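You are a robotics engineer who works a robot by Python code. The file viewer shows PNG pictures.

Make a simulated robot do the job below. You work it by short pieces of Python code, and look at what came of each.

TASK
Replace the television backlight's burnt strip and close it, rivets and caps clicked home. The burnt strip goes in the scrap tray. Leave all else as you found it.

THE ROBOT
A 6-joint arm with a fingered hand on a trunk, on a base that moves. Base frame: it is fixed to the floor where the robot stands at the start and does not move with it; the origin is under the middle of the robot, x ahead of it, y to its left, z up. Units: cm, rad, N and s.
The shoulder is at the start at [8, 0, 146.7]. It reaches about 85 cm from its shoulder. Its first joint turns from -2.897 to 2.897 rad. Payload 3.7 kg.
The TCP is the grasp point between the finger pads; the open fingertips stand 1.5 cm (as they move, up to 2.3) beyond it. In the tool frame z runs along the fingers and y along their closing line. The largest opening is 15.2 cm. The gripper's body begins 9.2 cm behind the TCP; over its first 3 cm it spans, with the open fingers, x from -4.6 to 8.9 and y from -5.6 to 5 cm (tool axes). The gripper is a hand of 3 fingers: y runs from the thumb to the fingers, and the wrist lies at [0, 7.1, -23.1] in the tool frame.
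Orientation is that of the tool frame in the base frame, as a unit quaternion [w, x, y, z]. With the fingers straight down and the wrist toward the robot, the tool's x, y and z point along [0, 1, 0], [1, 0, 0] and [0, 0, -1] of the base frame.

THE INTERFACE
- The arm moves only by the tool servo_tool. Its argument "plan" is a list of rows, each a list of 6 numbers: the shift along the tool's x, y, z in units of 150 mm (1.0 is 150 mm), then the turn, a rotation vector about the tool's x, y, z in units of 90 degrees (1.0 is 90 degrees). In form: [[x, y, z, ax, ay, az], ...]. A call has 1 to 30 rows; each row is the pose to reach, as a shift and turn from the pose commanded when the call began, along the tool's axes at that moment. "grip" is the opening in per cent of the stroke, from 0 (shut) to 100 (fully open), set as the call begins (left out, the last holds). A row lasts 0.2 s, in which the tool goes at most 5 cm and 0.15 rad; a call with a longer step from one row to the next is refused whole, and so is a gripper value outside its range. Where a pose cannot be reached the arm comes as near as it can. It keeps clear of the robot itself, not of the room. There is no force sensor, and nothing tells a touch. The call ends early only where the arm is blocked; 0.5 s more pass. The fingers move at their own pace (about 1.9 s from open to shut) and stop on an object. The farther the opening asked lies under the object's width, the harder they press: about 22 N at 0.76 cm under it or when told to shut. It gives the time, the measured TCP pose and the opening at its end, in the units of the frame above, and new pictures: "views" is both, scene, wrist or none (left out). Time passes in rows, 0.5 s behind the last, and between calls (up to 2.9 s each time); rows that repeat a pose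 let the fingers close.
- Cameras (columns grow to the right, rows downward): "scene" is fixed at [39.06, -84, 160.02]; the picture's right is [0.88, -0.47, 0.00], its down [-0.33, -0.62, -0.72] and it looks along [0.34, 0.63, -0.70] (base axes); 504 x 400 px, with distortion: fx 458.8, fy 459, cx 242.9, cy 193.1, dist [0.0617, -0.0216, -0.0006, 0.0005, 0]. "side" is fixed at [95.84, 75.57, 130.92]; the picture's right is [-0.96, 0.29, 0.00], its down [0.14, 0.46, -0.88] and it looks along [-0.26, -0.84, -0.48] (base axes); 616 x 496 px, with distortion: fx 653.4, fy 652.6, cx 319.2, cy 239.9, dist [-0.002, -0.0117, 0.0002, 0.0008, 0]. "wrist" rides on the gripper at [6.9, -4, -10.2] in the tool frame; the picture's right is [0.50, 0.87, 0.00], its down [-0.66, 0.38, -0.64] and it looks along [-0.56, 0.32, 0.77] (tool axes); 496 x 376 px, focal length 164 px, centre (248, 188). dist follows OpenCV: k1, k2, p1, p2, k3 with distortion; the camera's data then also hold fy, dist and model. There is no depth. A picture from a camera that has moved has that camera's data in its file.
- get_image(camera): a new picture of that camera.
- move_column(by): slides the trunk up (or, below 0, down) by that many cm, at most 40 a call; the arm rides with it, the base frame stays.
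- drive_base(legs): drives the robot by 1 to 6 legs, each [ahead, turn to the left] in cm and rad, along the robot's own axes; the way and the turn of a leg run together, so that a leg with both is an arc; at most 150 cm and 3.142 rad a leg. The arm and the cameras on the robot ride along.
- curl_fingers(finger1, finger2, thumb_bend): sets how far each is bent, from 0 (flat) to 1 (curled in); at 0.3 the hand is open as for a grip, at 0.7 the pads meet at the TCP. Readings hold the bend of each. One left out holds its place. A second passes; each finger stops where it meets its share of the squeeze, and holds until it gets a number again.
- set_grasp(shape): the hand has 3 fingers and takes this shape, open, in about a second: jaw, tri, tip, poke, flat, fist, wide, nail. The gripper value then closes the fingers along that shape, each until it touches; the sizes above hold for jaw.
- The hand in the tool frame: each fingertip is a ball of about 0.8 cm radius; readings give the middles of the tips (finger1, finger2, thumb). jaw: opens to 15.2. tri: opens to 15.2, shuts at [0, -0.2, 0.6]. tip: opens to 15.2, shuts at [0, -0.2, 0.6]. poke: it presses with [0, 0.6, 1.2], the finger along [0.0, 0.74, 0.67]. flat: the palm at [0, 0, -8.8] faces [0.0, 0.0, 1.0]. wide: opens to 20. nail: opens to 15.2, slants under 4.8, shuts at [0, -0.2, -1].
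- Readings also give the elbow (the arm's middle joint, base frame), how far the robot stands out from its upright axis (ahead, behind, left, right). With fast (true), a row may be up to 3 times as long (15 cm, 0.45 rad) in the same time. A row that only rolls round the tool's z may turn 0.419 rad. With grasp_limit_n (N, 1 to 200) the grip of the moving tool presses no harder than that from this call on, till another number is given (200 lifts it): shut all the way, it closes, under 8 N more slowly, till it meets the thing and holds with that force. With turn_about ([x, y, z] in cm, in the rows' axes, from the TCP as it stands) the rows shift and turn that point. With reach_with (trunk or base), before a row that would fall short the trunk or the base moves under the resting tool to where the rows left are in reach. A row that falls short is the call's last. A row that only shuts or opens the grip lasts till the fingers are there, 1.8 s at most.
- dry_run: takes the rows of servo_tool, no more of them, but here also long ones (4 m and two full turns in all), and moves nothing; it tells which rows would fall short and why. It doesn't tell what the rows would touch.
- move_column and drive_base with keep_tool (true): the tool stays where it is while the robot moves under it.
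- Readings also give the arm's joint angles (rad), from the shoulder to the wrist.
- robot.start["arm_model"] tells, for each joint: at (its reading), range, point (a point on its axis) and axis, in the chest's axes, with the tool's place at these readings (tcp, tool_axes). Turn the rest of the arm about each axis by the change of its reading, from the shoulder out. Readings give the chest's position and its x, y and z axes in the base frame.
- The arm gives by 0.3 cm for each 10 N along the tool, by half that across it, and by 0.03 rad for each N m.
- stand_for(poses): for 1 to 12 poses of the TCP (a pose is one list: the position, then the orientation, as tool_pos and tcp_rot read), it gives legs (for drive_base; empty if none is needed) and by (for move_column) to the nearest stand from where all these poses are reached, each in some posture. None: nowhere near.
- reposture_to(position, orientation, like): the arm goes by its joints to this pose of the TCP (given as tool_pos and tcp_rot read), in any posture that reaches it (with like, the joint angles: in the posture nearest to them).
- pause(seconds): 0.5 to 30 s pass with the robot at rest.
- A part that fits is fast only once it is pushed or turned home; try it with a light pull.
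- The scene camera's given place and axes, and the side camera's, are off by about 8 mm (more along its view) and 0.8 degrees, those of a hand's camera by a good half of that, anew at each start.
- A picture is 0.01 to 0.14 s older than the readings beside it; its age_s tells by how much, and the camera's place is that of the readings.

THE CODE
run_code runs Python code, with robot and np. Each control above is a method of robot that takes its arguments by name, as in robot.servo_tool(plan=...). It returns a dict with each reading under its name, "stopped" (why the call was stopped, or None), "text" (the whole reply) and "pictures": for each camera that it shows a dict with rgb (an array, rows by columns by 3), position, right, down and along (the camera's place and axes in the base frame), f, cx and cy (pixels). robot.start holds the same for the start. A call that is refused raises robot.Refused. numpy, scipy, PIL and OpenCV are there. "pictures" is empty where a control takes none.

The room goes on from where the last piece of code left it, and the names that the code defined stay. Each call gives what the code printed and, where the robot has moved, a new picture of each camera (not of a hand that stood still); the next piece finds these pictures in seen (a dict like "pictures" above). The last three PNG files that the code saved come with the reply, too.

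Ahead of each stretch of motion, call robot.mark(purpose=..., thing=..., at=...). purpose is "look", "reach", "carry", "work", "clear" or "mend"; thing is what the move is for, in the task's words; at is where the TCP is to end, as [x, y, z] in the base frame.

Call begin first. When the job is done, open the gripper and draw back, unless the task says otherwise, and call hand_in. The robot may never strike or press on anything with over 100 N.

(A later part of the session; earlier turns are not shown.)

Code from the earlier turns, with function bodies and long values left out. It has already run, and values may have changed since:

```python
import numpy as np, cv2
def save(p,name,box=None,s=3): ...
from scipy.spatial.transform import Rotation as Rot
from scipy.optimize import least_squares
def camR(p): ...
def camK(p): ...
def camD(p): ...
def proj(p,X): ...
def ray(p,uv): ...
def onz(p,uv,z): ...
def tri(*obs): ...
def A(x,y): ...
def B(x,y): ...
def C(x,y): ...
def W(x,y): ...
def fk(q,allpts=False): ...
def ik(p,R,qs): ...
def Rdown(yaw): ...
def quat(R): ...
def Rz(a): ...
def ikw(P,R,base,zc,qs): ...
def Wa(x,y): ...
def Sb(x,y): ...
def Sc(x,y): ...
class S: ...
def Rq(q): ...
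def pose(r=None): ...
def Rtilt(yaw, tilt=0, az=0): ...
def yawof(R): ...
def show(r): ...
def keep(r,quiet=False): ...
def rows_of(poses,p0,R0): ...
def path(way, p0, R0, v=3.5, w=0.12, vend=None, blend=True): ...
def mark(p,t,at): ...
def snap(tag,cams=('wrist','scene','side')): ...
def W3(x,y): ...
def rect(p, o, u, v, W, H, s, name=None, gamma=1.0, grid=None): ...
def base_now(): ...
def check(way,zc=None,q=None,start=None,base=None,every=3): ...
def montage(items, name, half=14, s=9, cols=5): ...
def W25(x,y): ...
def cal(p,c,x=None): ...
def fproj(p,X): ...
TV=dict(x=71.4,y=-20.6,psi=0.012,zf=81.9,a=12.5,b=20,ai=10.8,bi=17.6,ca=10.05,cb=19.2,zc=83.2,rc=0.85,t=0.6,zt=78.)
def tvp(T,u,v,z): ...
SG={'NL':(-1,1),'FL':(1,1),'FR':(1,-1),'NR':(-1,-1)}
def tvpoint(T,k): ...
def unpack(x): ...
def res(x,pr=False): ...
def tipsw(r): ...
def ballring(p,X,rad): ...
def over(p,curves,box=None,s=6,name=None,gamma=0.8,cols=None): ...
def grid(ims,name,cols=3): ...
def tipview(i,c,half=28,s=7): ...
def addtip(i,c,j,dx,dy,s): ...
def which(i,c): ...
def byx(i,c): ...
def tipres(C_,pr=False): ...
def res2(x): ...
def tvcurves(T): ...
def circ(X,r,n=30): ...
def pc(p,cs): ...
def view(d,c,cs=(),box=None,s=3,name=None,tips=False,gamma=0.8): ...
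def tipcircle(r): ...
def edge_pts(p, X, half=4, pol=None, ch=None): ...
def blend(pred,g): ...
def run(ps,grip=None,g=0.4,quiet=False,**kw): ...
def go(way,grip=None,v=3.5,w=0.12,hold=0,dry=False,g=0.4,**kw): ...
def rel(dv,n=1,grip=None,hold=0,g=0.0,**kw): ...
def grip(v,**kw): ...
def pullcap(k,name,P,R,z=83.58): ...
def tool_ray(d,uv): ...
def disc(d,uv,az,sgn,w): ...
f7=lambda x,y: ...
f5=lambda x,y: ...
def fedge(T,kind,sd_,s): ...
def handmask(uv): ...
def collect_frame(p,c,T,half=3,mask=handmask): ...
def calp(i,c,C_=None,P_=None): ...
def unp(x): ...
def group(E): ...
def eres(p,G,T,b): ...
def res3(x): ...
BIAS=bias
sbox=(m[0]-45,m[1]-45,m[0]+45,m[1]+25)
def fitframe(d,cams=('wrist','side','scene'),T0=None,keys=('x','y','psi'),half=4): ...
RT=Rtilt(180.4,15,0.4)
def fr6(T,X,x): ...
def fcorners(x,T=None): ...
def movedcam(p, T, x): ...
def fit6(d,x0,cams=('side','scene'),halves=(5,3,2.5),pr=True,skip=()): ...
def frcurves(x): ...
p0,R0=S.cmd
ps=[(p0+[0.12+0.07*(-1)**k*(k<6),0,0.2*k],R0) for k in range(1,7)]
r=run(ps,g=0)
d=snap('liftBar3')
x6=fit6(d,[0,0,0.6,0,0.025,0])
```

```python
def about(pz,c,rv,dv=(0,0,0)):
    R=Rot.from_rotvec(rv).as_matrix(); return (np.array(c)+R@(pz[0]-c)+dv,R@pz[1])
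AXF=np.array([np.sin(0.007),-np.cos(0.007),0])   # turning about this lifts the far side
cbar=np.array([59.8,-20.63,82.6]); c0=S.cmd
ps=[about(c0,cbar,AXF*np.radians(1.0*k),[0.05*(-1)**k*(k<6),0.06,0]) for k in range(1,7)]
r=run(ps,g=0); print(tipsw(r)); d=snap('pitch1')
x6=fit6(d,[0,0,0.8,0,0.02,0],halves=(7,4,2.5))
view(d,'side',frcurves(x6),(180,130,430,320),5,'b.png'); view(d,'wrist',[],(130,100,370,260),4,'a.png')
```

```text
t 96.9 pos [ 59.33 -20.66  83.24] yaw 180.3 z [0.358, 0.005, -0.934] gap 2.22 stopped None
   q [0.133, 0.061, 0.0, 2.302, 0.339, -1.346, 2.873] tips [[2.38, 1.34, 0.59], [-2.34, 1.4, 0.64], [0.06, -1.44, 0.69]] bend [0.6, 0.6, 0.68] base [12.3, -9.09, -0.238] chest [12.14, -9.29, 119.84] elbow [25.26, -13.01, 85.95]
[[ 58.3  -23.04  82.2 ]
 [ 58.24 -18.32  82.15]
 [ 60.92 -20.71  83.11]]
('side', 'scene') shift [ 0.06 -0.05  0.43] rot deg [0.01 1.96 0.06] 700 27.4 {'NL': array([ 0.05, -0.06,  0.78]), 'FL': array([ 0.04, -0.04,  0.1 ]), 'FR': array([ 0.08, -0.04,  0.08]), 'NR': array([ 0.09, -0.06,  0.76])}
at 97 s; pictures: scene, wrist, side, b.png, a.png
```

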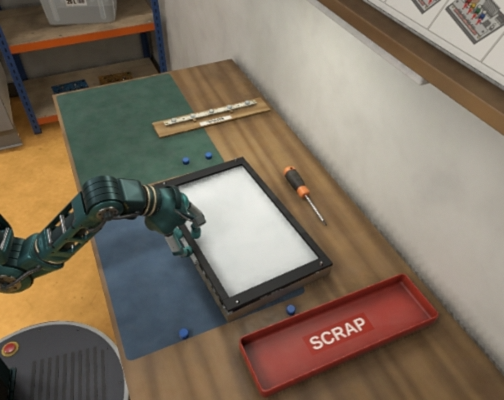

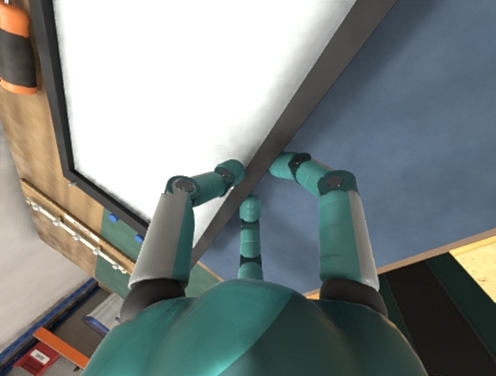

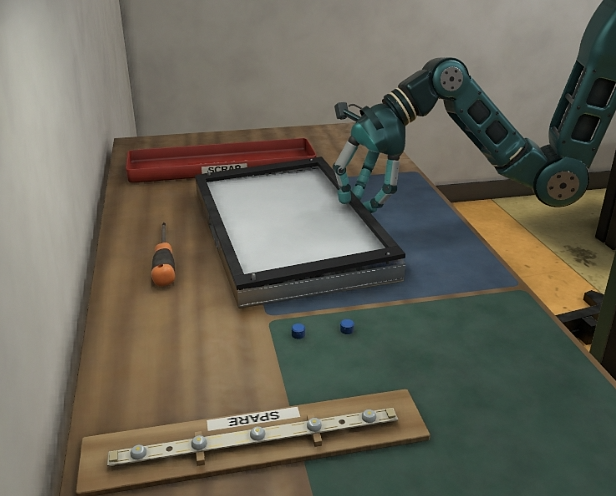

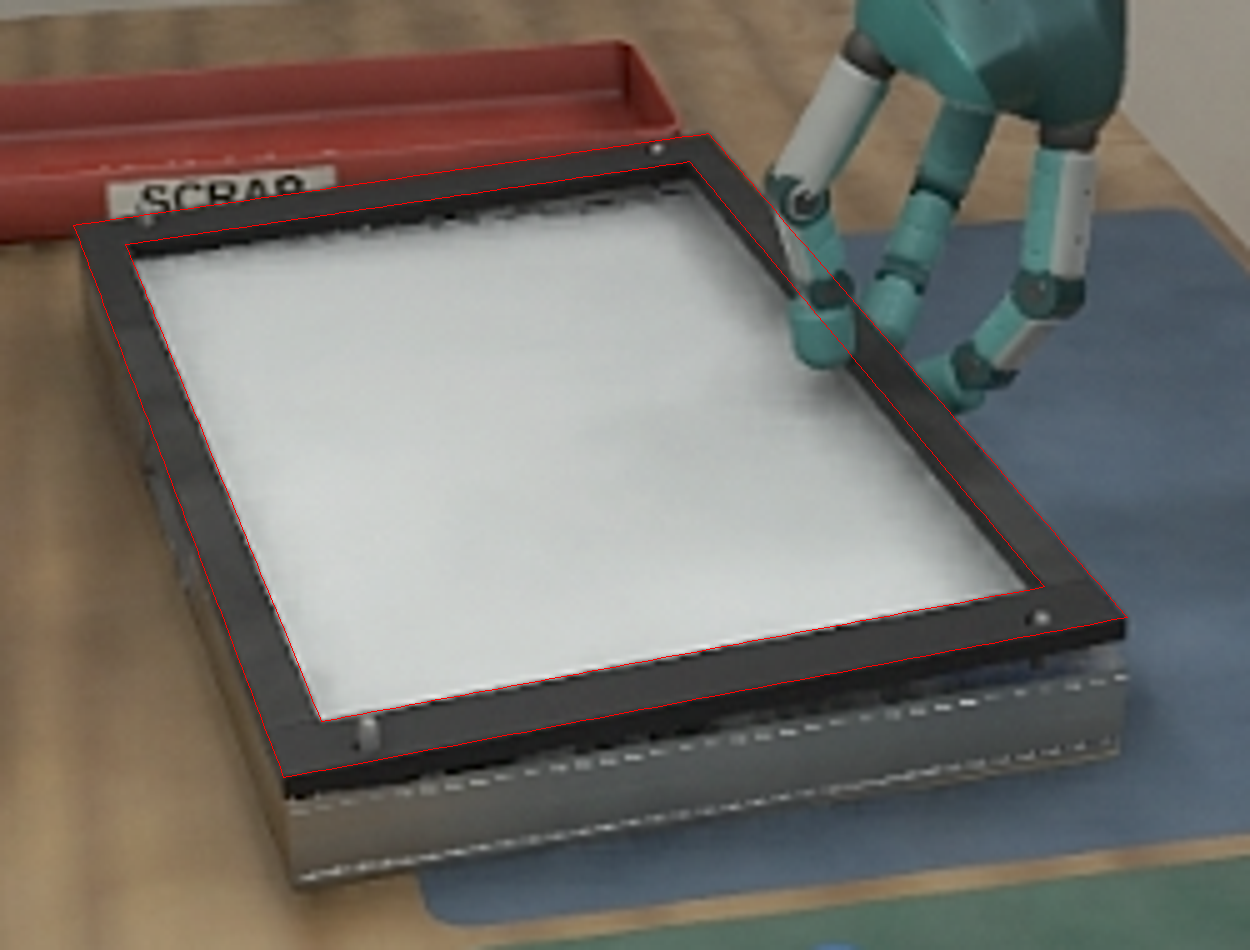

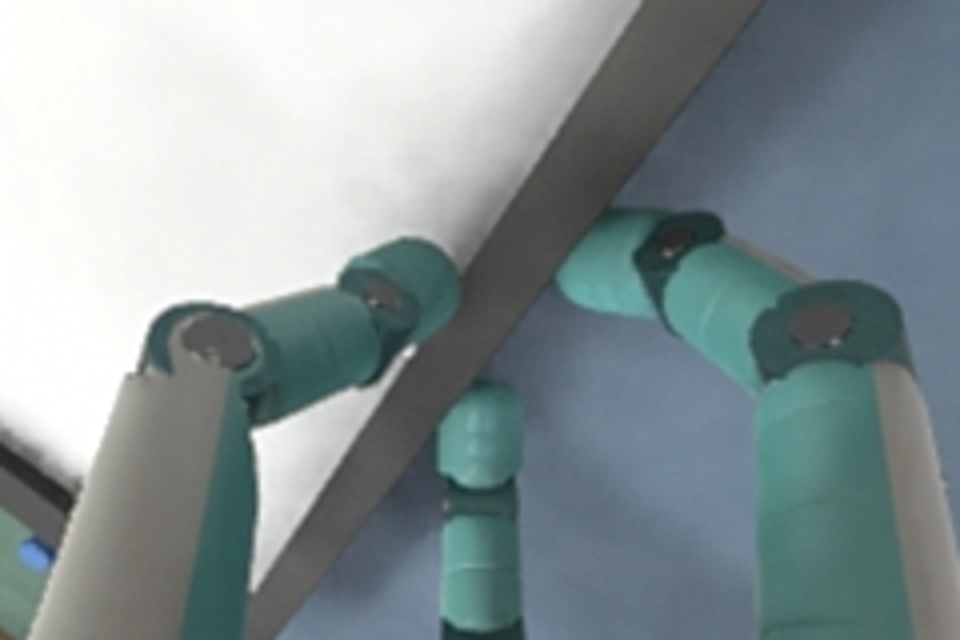

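```python
TV.update(x=71.41)
def cornergrip(rA,rB,fl=0.85,T=None):
    # hand centre and yaw for the near-left corner; finger2 on the corner, thumb inside the left bar, finger1 inside the near bar
    T=T or TV
    def f(x):
        O=x[:2];th=np.radians(x[2]);e=lambda a:np.array([np.cos(a),np.sin(a)])
        A=O+rA*e(th+np.pi);B=O+rB*e(th+np.pi/3);dC=e(th-np.pi/3);c=np.array([-T['a'],T['b']])-O
        return [A[1]+fl-T['bi'],B[0]-fl+T['ai'],dC[0]*c[1]-dC[1]*c[0]]
    x=least_squares(f,[-8,15,192]).x
    O=tvp(T,x[0],x[1],0)[:2]; return O,x[2]+np.degrees(T['psi']),np.linalg.norm(x[:2]-[-T['a'],T['b']])
for rA,rB in ((6.6,6.6),(6,7.2),(5.5,7.5),(7,7)):
    O,th,dc=cornergrip(rA,rB); print(rA,rB,O,th,dc)
    for z in (82.7,88): print('   ',ikw([O[0],O[1],z],Rdown(th),*base_now(),[-.3,.4,0,2,.2,-1.8,2.9]))
```

```text
6.6 6.6 [63.24 -5.43] 193.00941963302128 6.4729769259434145
    (array([-0.33,  0.38,  0.  ,  1.99,  0.11, -1.67,  3.  ]), np.float64(1.6970979525072327))
    (array([-0.33,  0.48,  0.  ,  2.05,  0.09, -1.84,  3.  ]), np.float64(2.2377708798316434))
6 7.2 [63.32 -5.38] 193.82407373675295 6.49342168579195
    (array([-0.33,  0.38,  0.  ,  1.98,  0.11, -1.67,  3.  ]), np.float64(1.3776403819240808))
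    (array([-0.33,  0.49,  0.  ,  2.05,  0.1 , -1.84,  3.  ]), np.float64(1.9482779271681132))
5.5 7.5 [63.34 -5.32] 194.35368307905122 6.458289061421332
    (array([-0.33,  0.38,  0.  ,  1.98,  0.11, -1.67,  3.  ]), np.float64(1.1922119905137458))
    (array([-0.34,  0.49,  0.  ,  2.05,  0.11, -1.84,  3.  ]), np.float64(1.7806369559997517))
7 7 [63.35 -5.53] 193.11144142928265 6.619092960730212
    (array([-0.32,  0.38,  0.  ,  1.98,  0.11, -1.67,  3.  ]), np.float64(1.5912488552817248))
    (array([-0.33,  0.49,  0.  ,  2.05,  0.1 , -1.84,  3.  ]), np.float64(2.1405799324044894))
at 97 s; pictures: none, as the robot has not moved
```

```python
print(ikw([63.24,-5.43,82.7],Rdown(193),(12.3,-9.15,0.33),119.85,[.3,.4,0,2,.2,-1.8,2.9]),ikw([63.24,-5.43,87],Rdown(193),(12.3,-9.15,0.33),119.85,[.3,.4,0,2,.2,-1.8,2.9]))
print(ikw([63.24,-5.43,82.7],Rdown(193),(12.3,-9.15,0.45),119.85,[.3,.4,0,2,.2,-1.8,2.9]),ikw([63.24,-5.43,87],Rdown(193),(12.3,-9.15,0.45),119.85,[.3,.4,0,2,.2,-1.8,2.9]))
mark('mend','frame',[63.24,-5.43,82.7])
rel([-0.03,0,-0.78],n=3)
grip(32)
p=S.cmd[0]
go([([p[0],p[1],85],S.cmd[1],1.5),([59.5,-22,87.5],Rtilt(181,12,0))],w=0.1)
d=snap('reseat2'); T,n,c=fitframe(d,('side','scene')); print([round(float(T[k]),4) for k in('x','y','psi')],n,c)
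```

```text
(array([ 0.34,  0.37,  0.  ,  2.  ,  0.15, -1.69,  2.97]), np.float64(1.6074435983247038e-14)) (array([ 0.34,  0.46,  0.  ,  2.06,  0.16, -1.83,  3.  ]), np.float64(1.149793990860164e-11))
(array([ 0.49,  0.38,  0.  ,  1.98,  0.17, -1.68,  2.96]), np.float64(1.3568899285775478e-11)) (array([ 0.49,  0.47,  0.  ,  2.04,  0.17, -1.82,  2.98]), np.float64(8.670729161283823e-11))
t 97.8 pos [ 59.43 -20.52  82.34] yaw 180.3 z [0.358, 0.005, -0.934] gap 2.22 stopped None
   q [0.131, 0.045, 0.0, 2.285, 0.34, -1.312, 2.862] tips [[2.38, 1.34, 0.59], [-2.34, 1.4, 0.64], [-0.05, -1.34, 0.63]] bend [0.6, 0.6, 0.68] base [12.3, -9.09, -0.238] chest [12.16, -9.29, 119.84] elbow [24.47, -13.03, 86.12]
t 99.3 pos [ 59.45 -20.53  82.38] yaw 180.3 z [0.359, 0.004, -0.933] gap 5.16 stopped None
   q [0.133, 0.044, 0.0, 2.286, 0.342, -1.311, 2.862] tips [[3.09, 1.75, 0.56], [-3.14, 1.79, 0.64], [-0.01, -3.19, 0.55]] bend [0.55, 0.55, 0.57] base [12.3, -9.09, -0.238] chest [12.17, -9.29, 119.84] elbow [24.47, -13.03, 86.12]
t 100.7 pos [ 59.4  -21.94  87.56] yaw 180.9 z [0.208, 0.002, -0.978] gap 4.81 stopped None
   q [0.14, 0.291, 0.0, 2.299, 0.312, -1.716, 2.936] tips [[2.79, 1.65, 0.59], [-2.89, 1.64, 0.62], [-0.01, -3.19, 0.55]] bend [0.57, 0.57, 0.57] base [12.3, -9.09, -0.238] chest [12.18, -9.28, 119.84] elbow [32.18, -15.8, 87.77]
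[71.503, -20.5409, 0.0076] 722 28.628148827823438
at 101 s; pictures: scene, wrist, side
```

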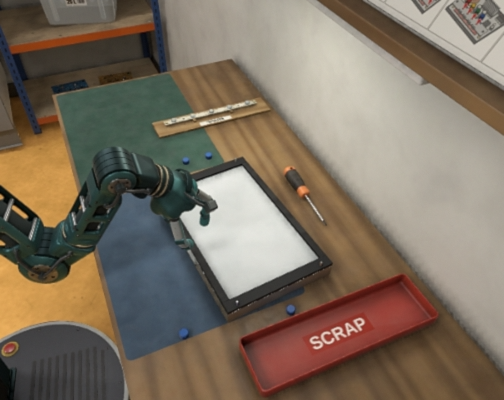

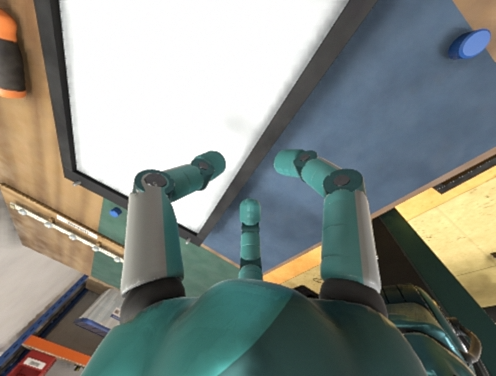

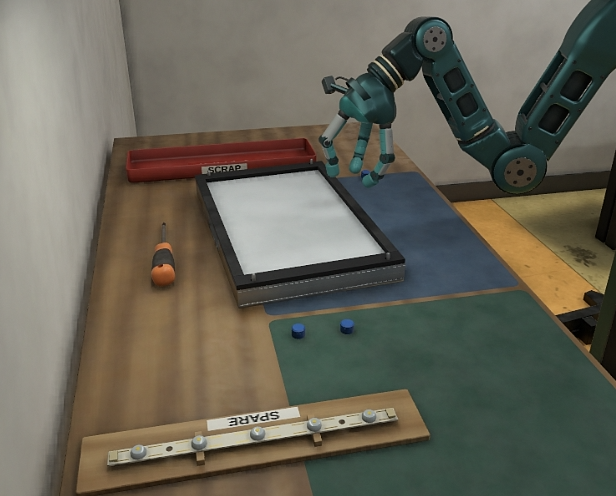

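```python
r=keep(robot.drive_base(legs=[[0,0.72]],keep_tool=True)); S.cmd=pose()
TV['x']=71.45
O,th,dc=cornergrip(5.7,7.3); print(O,th,dc)
RC=Rdown(th)
mark('reach','frame',[O[0],O[1],82.75])
go([([O[0]+0.2,O[1]-0.2,85.6],RC)],grip=100,v=2.5)
r=keep(robot.curl_fingers(finger1=0.357,thumb_bend=0.44)); print(tipsw(r))
d=snap('aboveCorner')
tz=[np.r_[t[:2],82.0] for t in tipsw(r)]
view(d,'wrist',tvcurves(TV)[:8]+[circ(t,0.9) for t in tz],None,3,'a.png',True)
```

```text
t 107.3 pos [ 59.42 -21.76  87.46] yaw 181.3 z [0.207, 0.009, -0.978] gap 4.81 stopped None
   q [1.014, 0.356, 0.0, 2.176, 0.431, -1.695, 2.836] tips [[2.79, 1.65, 0.59], [-2.89, 1.64, 0.62], [-0.01, -3.19, 0.55]] bend [0.57, 0.57, 0.57] base [12.46, -9.22, 0.482] chest [12.17, -9.3, 119.84] elbow [32.34, -13.22, 89.41]
[63.36 -5.34] 194.080149436164 6.458954235255346
t 109.4 pos [63.64 -5.6  85.49] yaw 193.8 z [0.002, -0.004, -1.0] gap 15.04 stopped None
   q [0.529, 0.452, 0.0, 1.997, 0.182, -1.766, 2.953] tips [[7.31, 4.18, 0.6], [-7.31, 4.21, 0.65], [0.09, -8.37, 0.58]] bend [0.3, 0.3, 0.31] base [12.46, -9.22, 0.482] chest [12.17, -9.3, 119.84] elbow [37.41, -6.38, 90.62]
t 110.7 pos [63.64 -5.63 85.49] yaw 193.8 z [0.003, -0.002, -1.0] gap 10.97 stopped None
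   q [0.531, 0.45, 0.0, 1.998, 0.183, -1.765, 2.953] tips [[6.54, 3.69, 0.54], [-7.31, 4.21, 0.65], [0.04, -6.85, 0.82]] bend [0.35, 0.3, 0.34] base [12.46, -9.22, 0.482] chest [12.18, -9.29, 119.84] elbow [37.01, -6.04, 90.85]
[[ 61.62 -12.86  84.96]
 [ 57.81   0.46  84.81]
 [ 70.3   -4.04  84.69]]
at 111 s; pictures: scene, wrist, side, a.png
```

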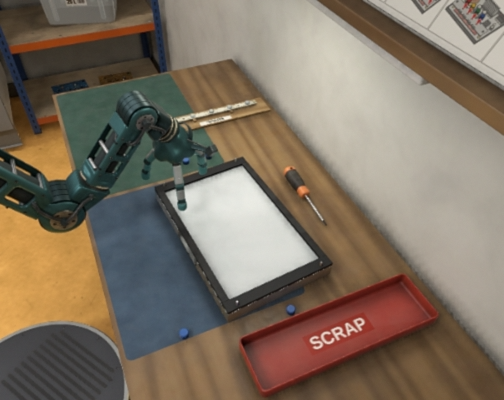

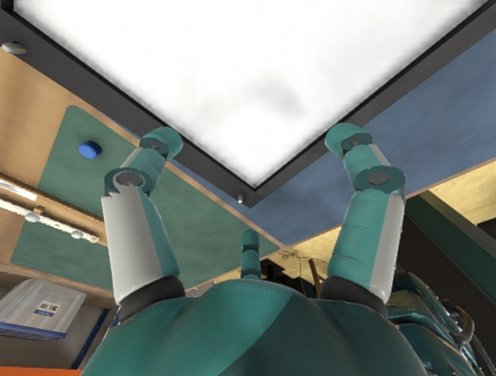

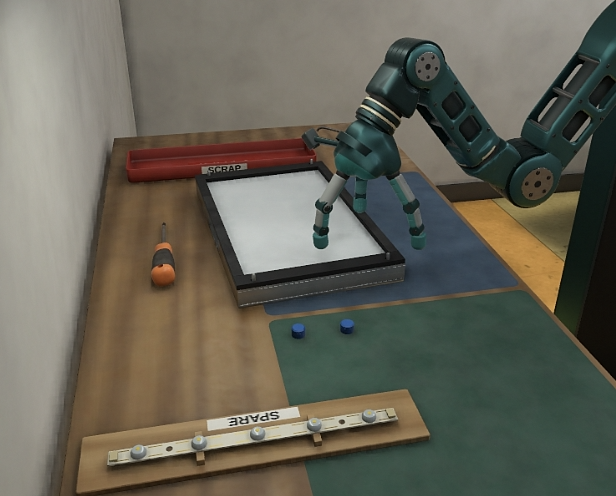

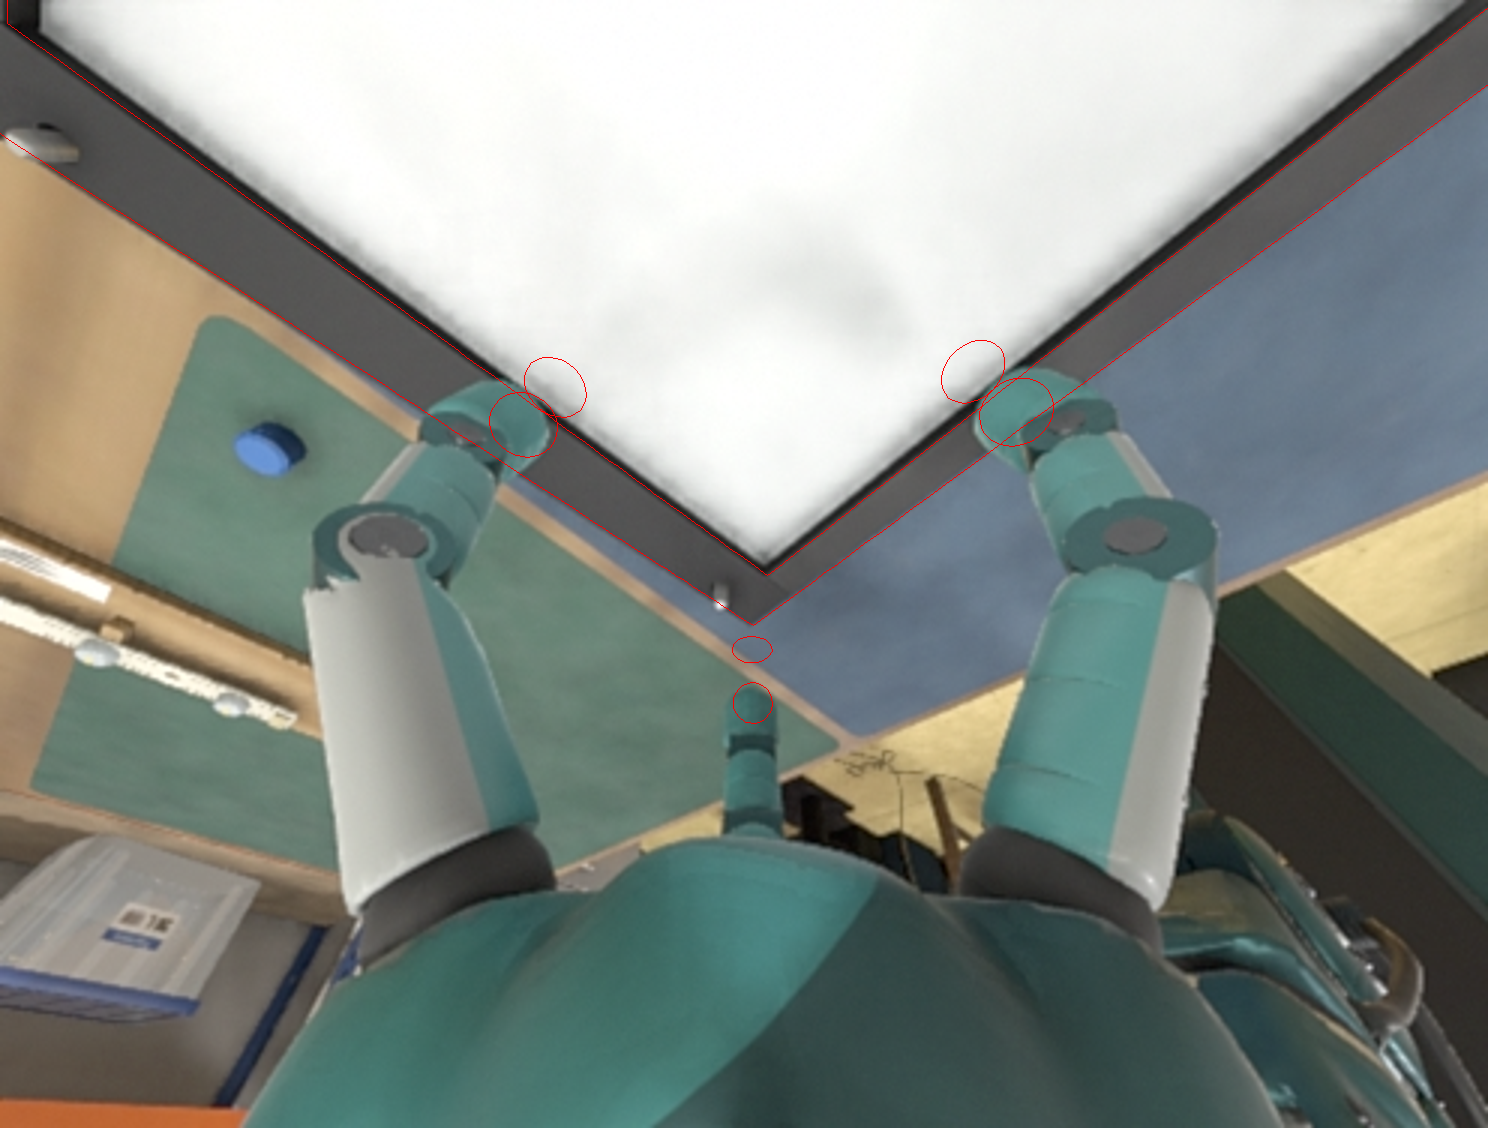

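```python
r=robot.get_image(camera='wrist'); print({k:v for k,v in r.items() if k not in('pictures','text')})
def now():
    r=robot.get_image(camera='wrist')
    if 'tool_pos' in r: S.r=r
    return r
```

```text
{'stopped': None, 'taken': ''}
at 111 s; pictures: none, as the robot has not moved
```

```python
def level(tips,yaw,dz):
    # orientation of that yaw whose tips stand at the given relative heights
    def f(x):
        R=Rot.from_rotvec([x[0],x[1],0]).as_matrix()@Rdown(yaw); z=(np.array(tips)@R.T)[:,2]-dz; return z[1:]-z[0]
    x=least_squares(f,[0,0]).x; return Rot.from_rotvec([x[0],x[1],0]).as_matrix()@Rdown(yaw)
tp=np.array([[6.54,3.69,0.56],[-6.3,3.64,0.6],[0.02,-6.85,0.8]])
O,th,dc=cornergrip(6.85,7.5,0.78); print(O,th,dc)
RC=level(tp,th,np.array([0,-0.15,0])); print(RC[:,2]); zt=82.06-(RC@tp[0])[2]; print(zt,tp@RC.T+np.r_[O,zt])
print(ikw(np.r_[O,zt],RC,*base_now(),S.r['joint angles']),ikw(np.r_[O,zt+4],RC,*base_now(),S.r['joint angles']))
go([([O[0]+0.4,O[1]-0.4,84.2],RC,1.0),([O[0]+0.4,O[1]-0.4,zt],RC,0.8),([O[0]+0.15,O[1]-0.15,zt],RC,0.3)],g=0.3)
print(tipsw(S.r)); d=snap('atCorner')
for cams in (('wrist',),('side','scene')):
    T,n,c=fitframe(d,cams); print(cams,[round(float(T[k]),4) for k in('x','y','psi')],n,c)
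view(d,'wrist',[],(90,100,410,270),4,'a.png',True); view(d,'side',[],(290,180,440,300),8,'b.png',True)
```

```text
[63.41 -5.48] 193.55734541964043 6.5971877473098415
[ 0.03 -0.   -1.  ]
82.66679870511868 [[ 61.37 -12.7   82.06]
 [ 58.42  -0.21  81.91]
 [ 70.1   -3.9   82.06]]
(array([ 0.52,  0.37,  0.  ,  1.99,  0.18, -1.65,  2.94]), np.float64(3.634681650357878e-14)) (array([ 0.52,  0.45,  0.  ,  2.04,  0.18, -1.79,  2.96]), np.float64(1.485678844826383e-13))
t 112.4 pos [63.7  -5.62 82.67] yaw 193.8 z [0.025, -0.004, -1.0] gap 9.74 stopped None
   q [0.532, 0.38, 0.0, 1.976, 0.185, -1.653, 2.93] tips [[6.54, 3.69, 0.54], [-7.31, 4.21, 0.65], [0.04, -5.49, 0.51]] bend [0.35, 0.3, 0.41] base [12.46, -9.22, 0.482] chest [12.17, -9.29, 119.84] elbow [35.27, -6.54, 89.54]
[[ 61.69 -12.85  82.11]
 [ 57.89   0.47  81.85]
 [ 69.05  -4.35  82.29]]
('wrist',) [71.434, -20.5328, 0.0056] 94 4.041557214681079
('side', 'scene') [71.5008, -20.5397, 0.0077] 739 30.184026728995875
at 112 s; pictures: scene, wrist, side, a.png, b.png
```

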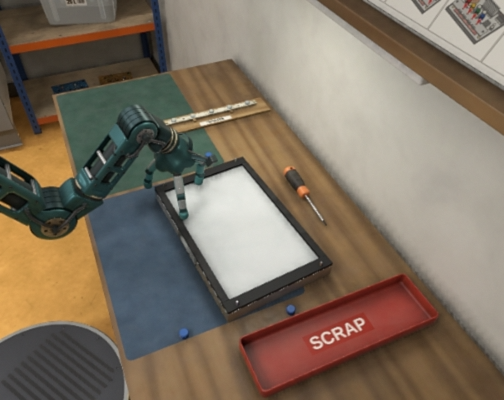

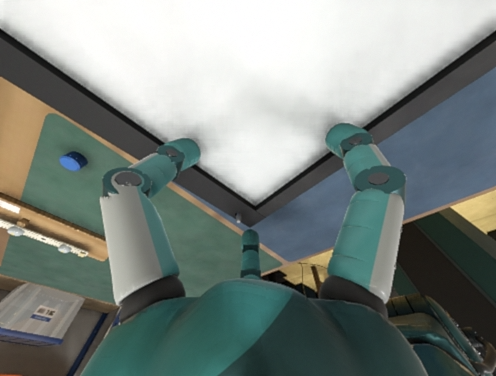

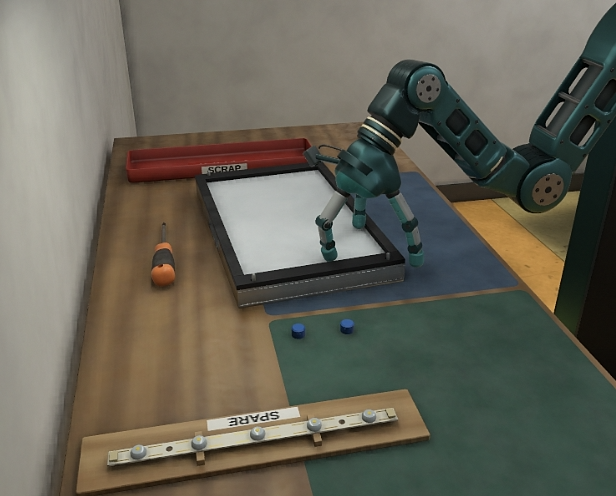

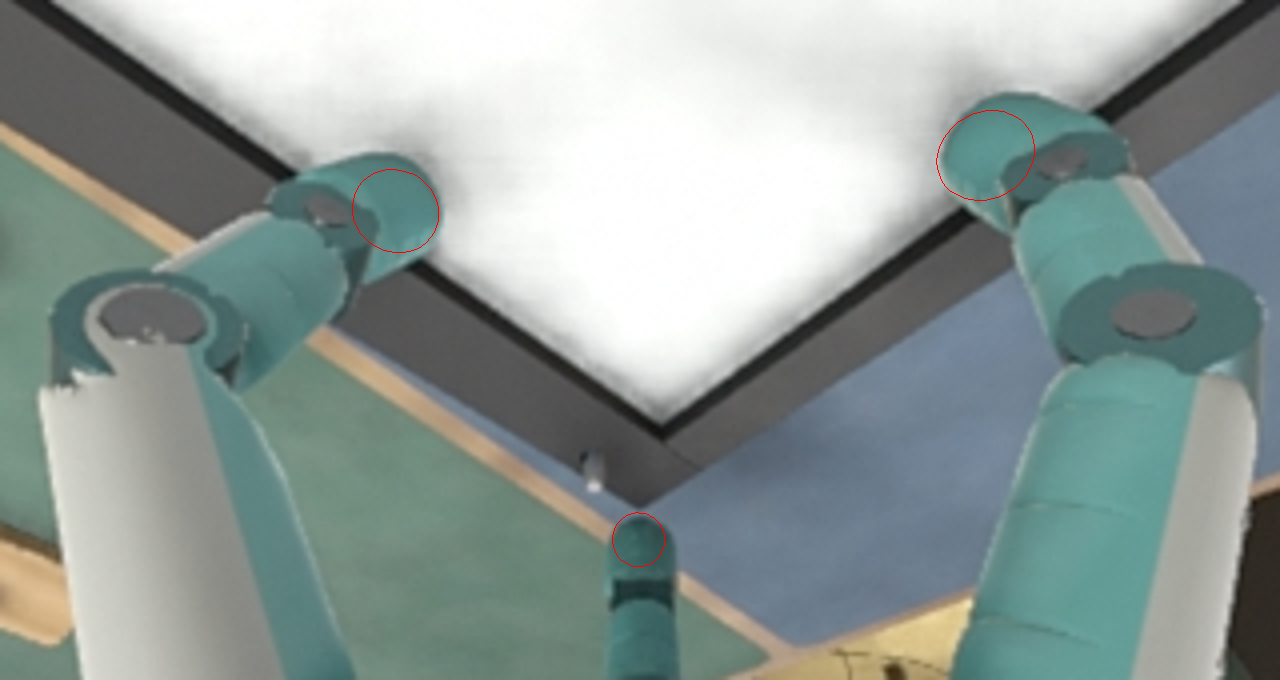

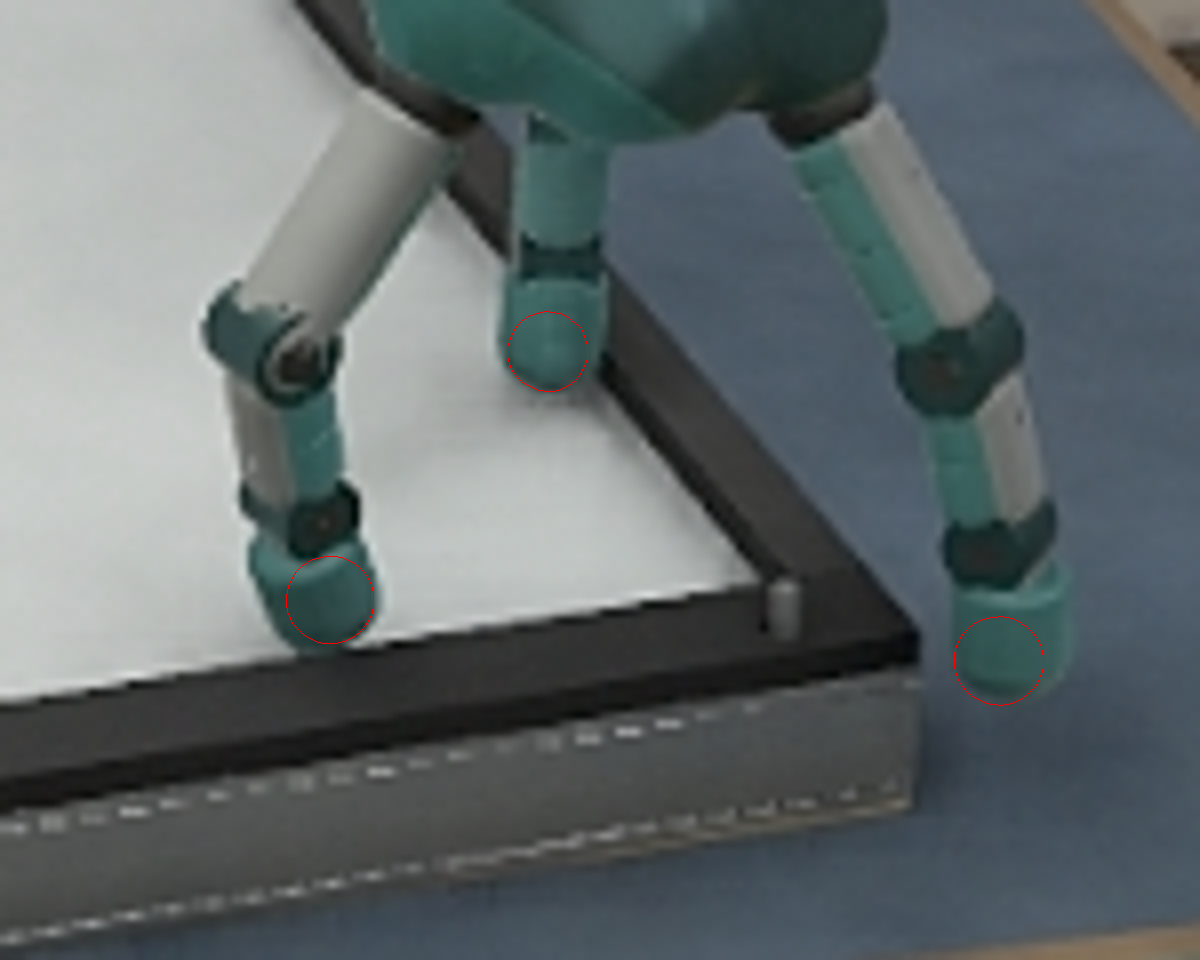

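```python
tp=np.array([[6.54,3.69,0.56],[-6.3,3.64,0.6],[0.02,-5.49,0.53]])
TV['x']=71.41
O,th,dc=cornergrip(5.49,7.5,0.8); print(O,th,dc)
RC=level(tp,th,np.array([0,-0.15,0])); print(RC[:,2]); zt=82.05-(RC@tp[0])[2]; print(zt,tp@RC.T+np.r_[O,zt])
go([([O[0],O[1],zt],RC,0.3)],g=0.0); print(tipsw(S.r))
r=keep(robot.curl_fingers(finger2=0.45)); print(tipsw(r)); d=snap('gripCorner')
for cams in (('wrist',),('side','scene')):
    T,n,c=fitframe(d,cams); print(cams,[round(float(T[k]),4) for k in('x','y','psi')],n,c)
view(d,'wrist',[],(90,100,410,270),4,'a.png',True); view(d,'side',[],(290,180,440,300),8,'b.png',True)
```

```text
[63.29 -5.27] 194.35515969911214 6.385823174447957
[ 0.   -0.01 -1.  ]
82.56429938762547 [[ 61.34 -12.52  82.05]
 [ 58.2   -0.07  81.9 ]
 [ 68.62  -3.93  82.05]]
t 113.4 pos [63.32 -5.2  82.67] yaw 194.4 z [0.008, -0.006, -1.0] gap 9.74 stopped None
   q [0.522, 0.386, 0.0, 1.976, 0.18, -1.674, 2.932] tips [[6.54, 3.69, 0.54], [-7.31, 4.21, 0.65], [0.04, -5.49, 0.51]] bend [0.35, 0.3, 0.41] base [12.46, -9.22, 0.482] chest [12.18, -9.29, 119.84] elbow [35.52, -6.13, 89.73]
[[ 61.37 -12.45  82.16]
 [ 57.43   0.83  81.94]
 [ 68.65  -3.88  82.19]]
t 114.7 pos [63.21 -5.21 82.63] yaw 194.7 z [0.01, -0.01, -1.0] gap 9.76 stopped None
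   q [0.52, 0.384, 0.0, 1.976, 0.178, -1.676, 2.929] tips [[6.5, 3.66, 0.67], [-5.92, 3.41, 0.69], [0.04, -5.49, 0.51]] bend [0.35, 0.38, 0.43] base [12.46, -9.22, 0.482] chest [12.15, -9.26, 119.84] elbow [35.52, -6.13, 89.73]
[[ 61.33 -12.43  82.01]
 [ 58.42  -0.36  81.84]
 [ 68.54  -3.86  82.16]]
('wrist',) [71.3993, -20.3568, 0.0064] 93 4.259780992106113
('side', 'scene') [71.4741, -20.6214, 0.0063] 735 36.66116873399427
at 115 s; pictures: scene, wrist, side, a.png, b.png
```

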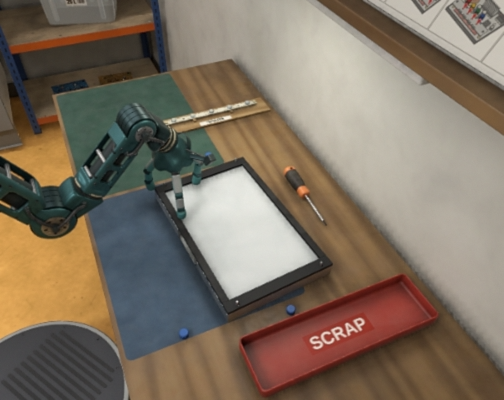

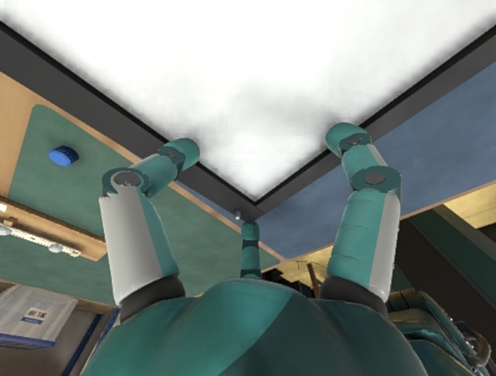

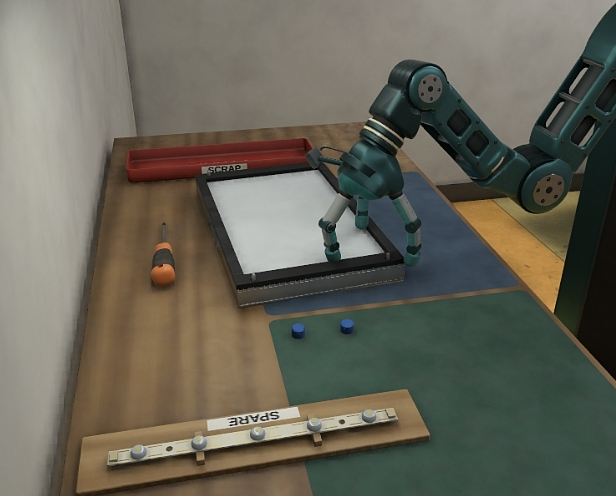

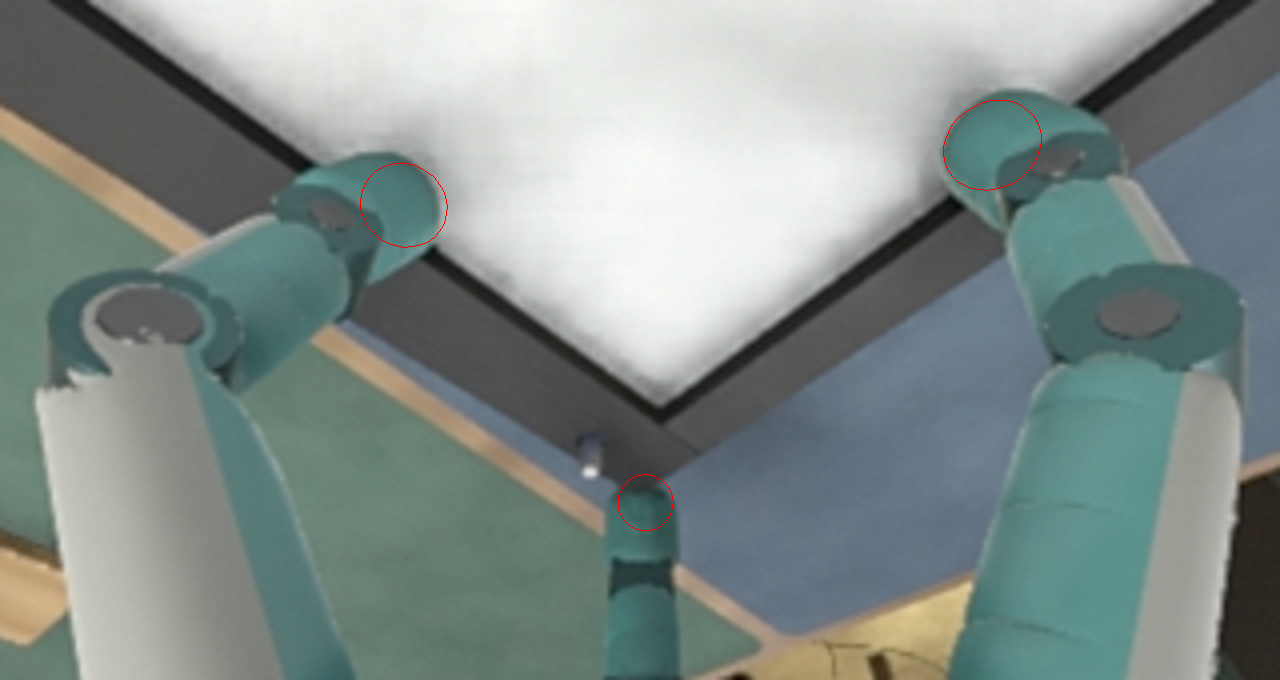

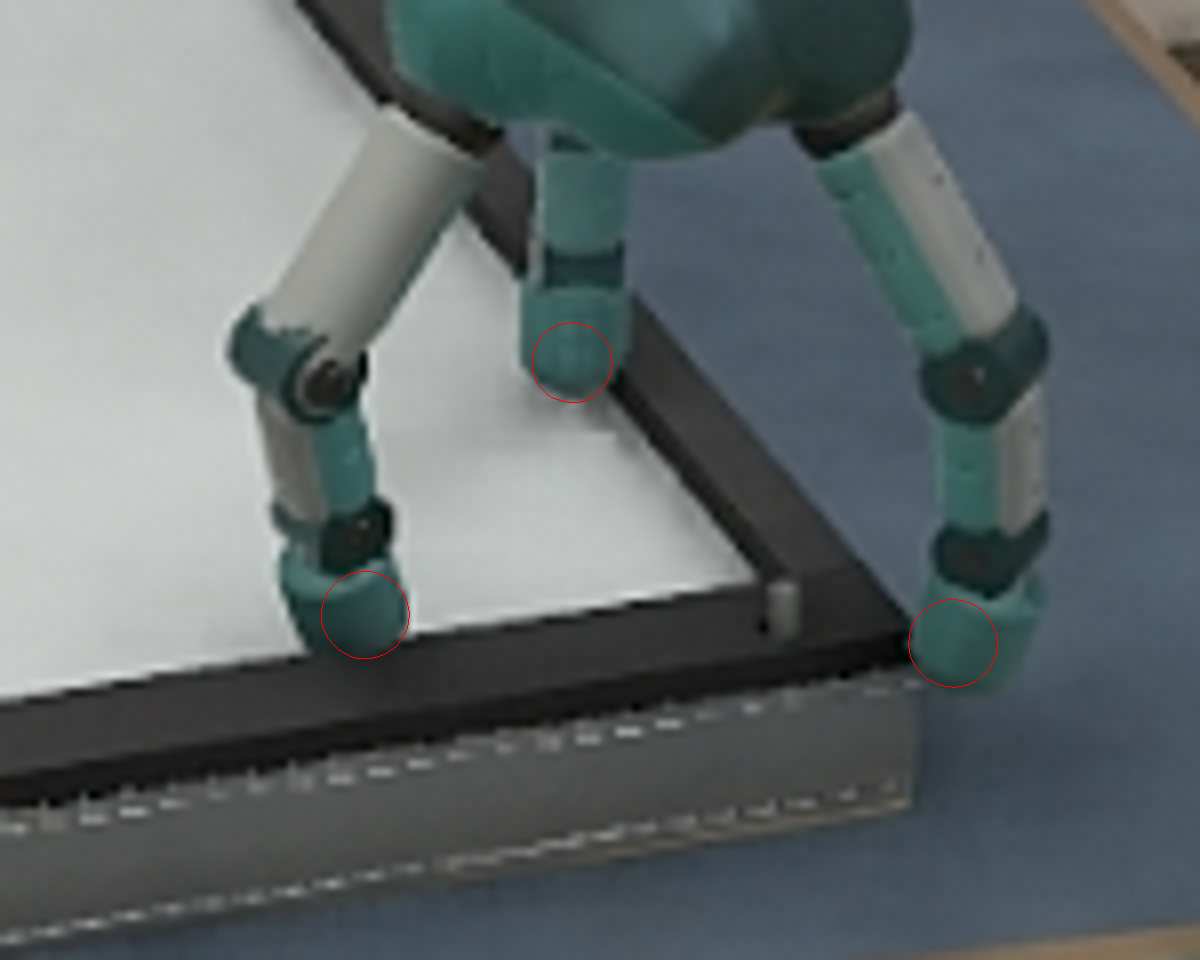

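```python
mark('carry','frame',[51.3,36,79.6])
p0,R0=S.cmd
ps=[(p0+[-0.13,0.13,0.05],R0)]+[(p0+[-0.13,0.13,0.25*k],R0) for k in range(1,5)]
r=run(ps,g=0); print(tipsw(r)); d=snap('liftC1')
x6=fit6(d,[0,0,0.7,0,0.0,0],halves=(6,4,2.5))
view(d,'side',frcurves(x6),(180,130,440,320),5,'b.png'); view(d,'wrist',[],(90,100,410,270),4,'a.png')
```

```text
t 116.2 pos [63.13 -5.24 83.56] yaw 194.5 z [0.011, -0.009, -1.0] gap 10.03 stopped None
   q [0.52, 0.4, 0.0, 1.995, 0.178, -1.707, 2.937] tips [[6.47, 3.77, 0.56], [-5.93, 3.37, 0.68], [-0.01, -5.75, 0.61]] bend [0.35, 0.38, 0.42] base [12.46, -9.22, 0.482] chest [12.14, -9.28, 119.84] elbow [36.1, -6.11, 89.77]
[[ 61.11 -12.45  83.04]
 [ 58.39  -0.35  82.79]
 [ 68.7   -3.79  83.  ]]
('side', 'scene') shift [ 0.03 -0.08  0.47] rot deg [ 0.95  0.64 -0.11] 705 31.0 {'NL': array([ 0.07, -0.06,  0.9 ]), 'FL': array([ 0.07, -0.1 ,  0.68]), 'FR': array([-0.01, -0.09,  0.04]), 'NR': array([-0.01, -0.06,  0.26])}
at 116 s; pictures: scene, wrist, side, b.png, a.png
```

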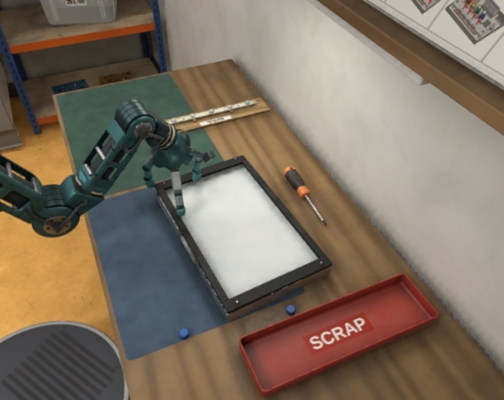

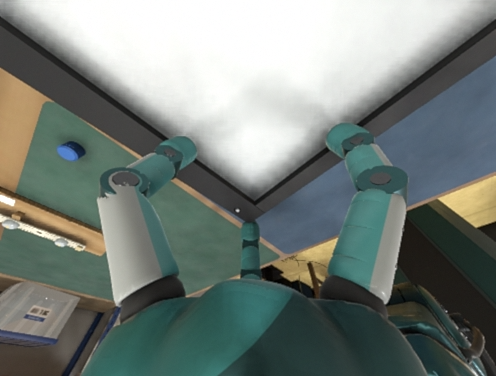

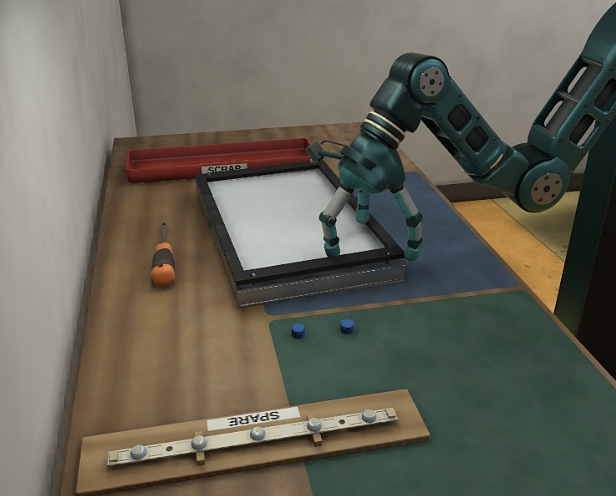

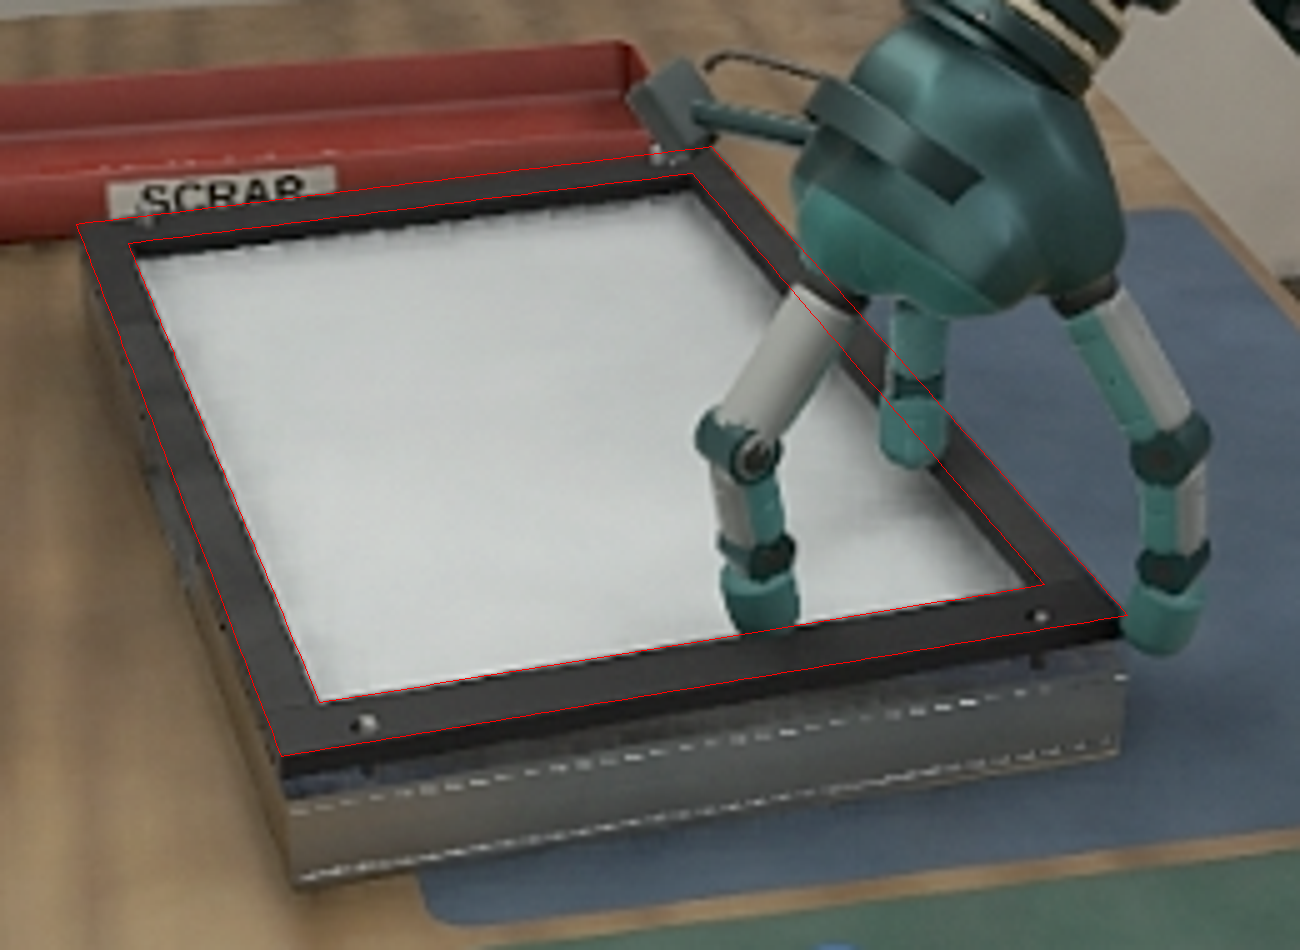

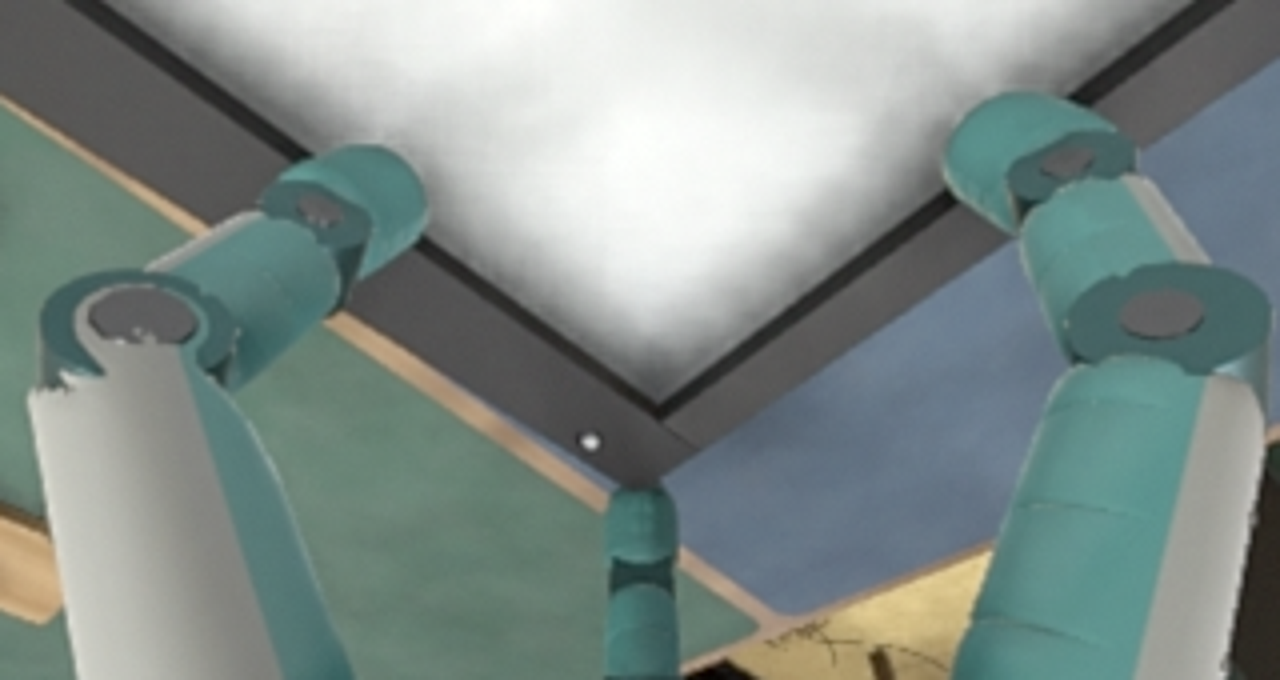

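```python
c0=S.cmd; cc=np.array([61.3,-1.4,82.9]); rv=-np.array([x6[3],x6[4],0])*1.2
ps=[about(c0,cc,rv*k/4,[-0.06,0.08,0.1*k]) for k in range(1,5)]
r=run(ps,g=0); print(tipsw(r)); d=snap('liftC2')
x6=fit6(d,[0,0,1.1,0.005,0.003,0],halves=(7,4,2.5))
view(d,'side',frcurves(x6),(180,130,440,320),5,'b.png'); view(d,'wrist',[],(90,100,410,270),4,'a.png')
```

```text
t 117.4 pos [63.13 -5.14 84.04] yaw 194.6 z [0.02, -0.026, -0.999] gap 10.18 stopped None
   q [0.508, 0.4, 0.0, 2.016, 0.161, -1.716, 2.932] tips [[6.6, 3.82, 0.58], [-5.93, 3.37, 0.68], [0.0, -5.91, 0.65]] bend [0.35, 0.38, 0.41] base [12.46, -9.22, 0.482] chest [12.16, -9.28, 119.84] elbow [35.57, -5.68, 89.86]
[[ 61.1  -12.5   83.61]
 [ 58.4   -0.27  83.14]
 [ 68.86  -3.67  83.47]]
('side', 'scene') shift [ 0.02 -0.01  0.67] rot deg [ 0.99  1.54 -0.17] 705 47.4 {'NL': array([0.09, 0.02, 1.27]), 'FL': array([ 0.08, -0.04,  0.74]), 'FR': array([-0.04, -0.03,  0.07]), 'NR': array([-0.03,  0.02,  0.6 ])}
at 117 s; pictures: scene, wrist, side, b.png, a.png
```

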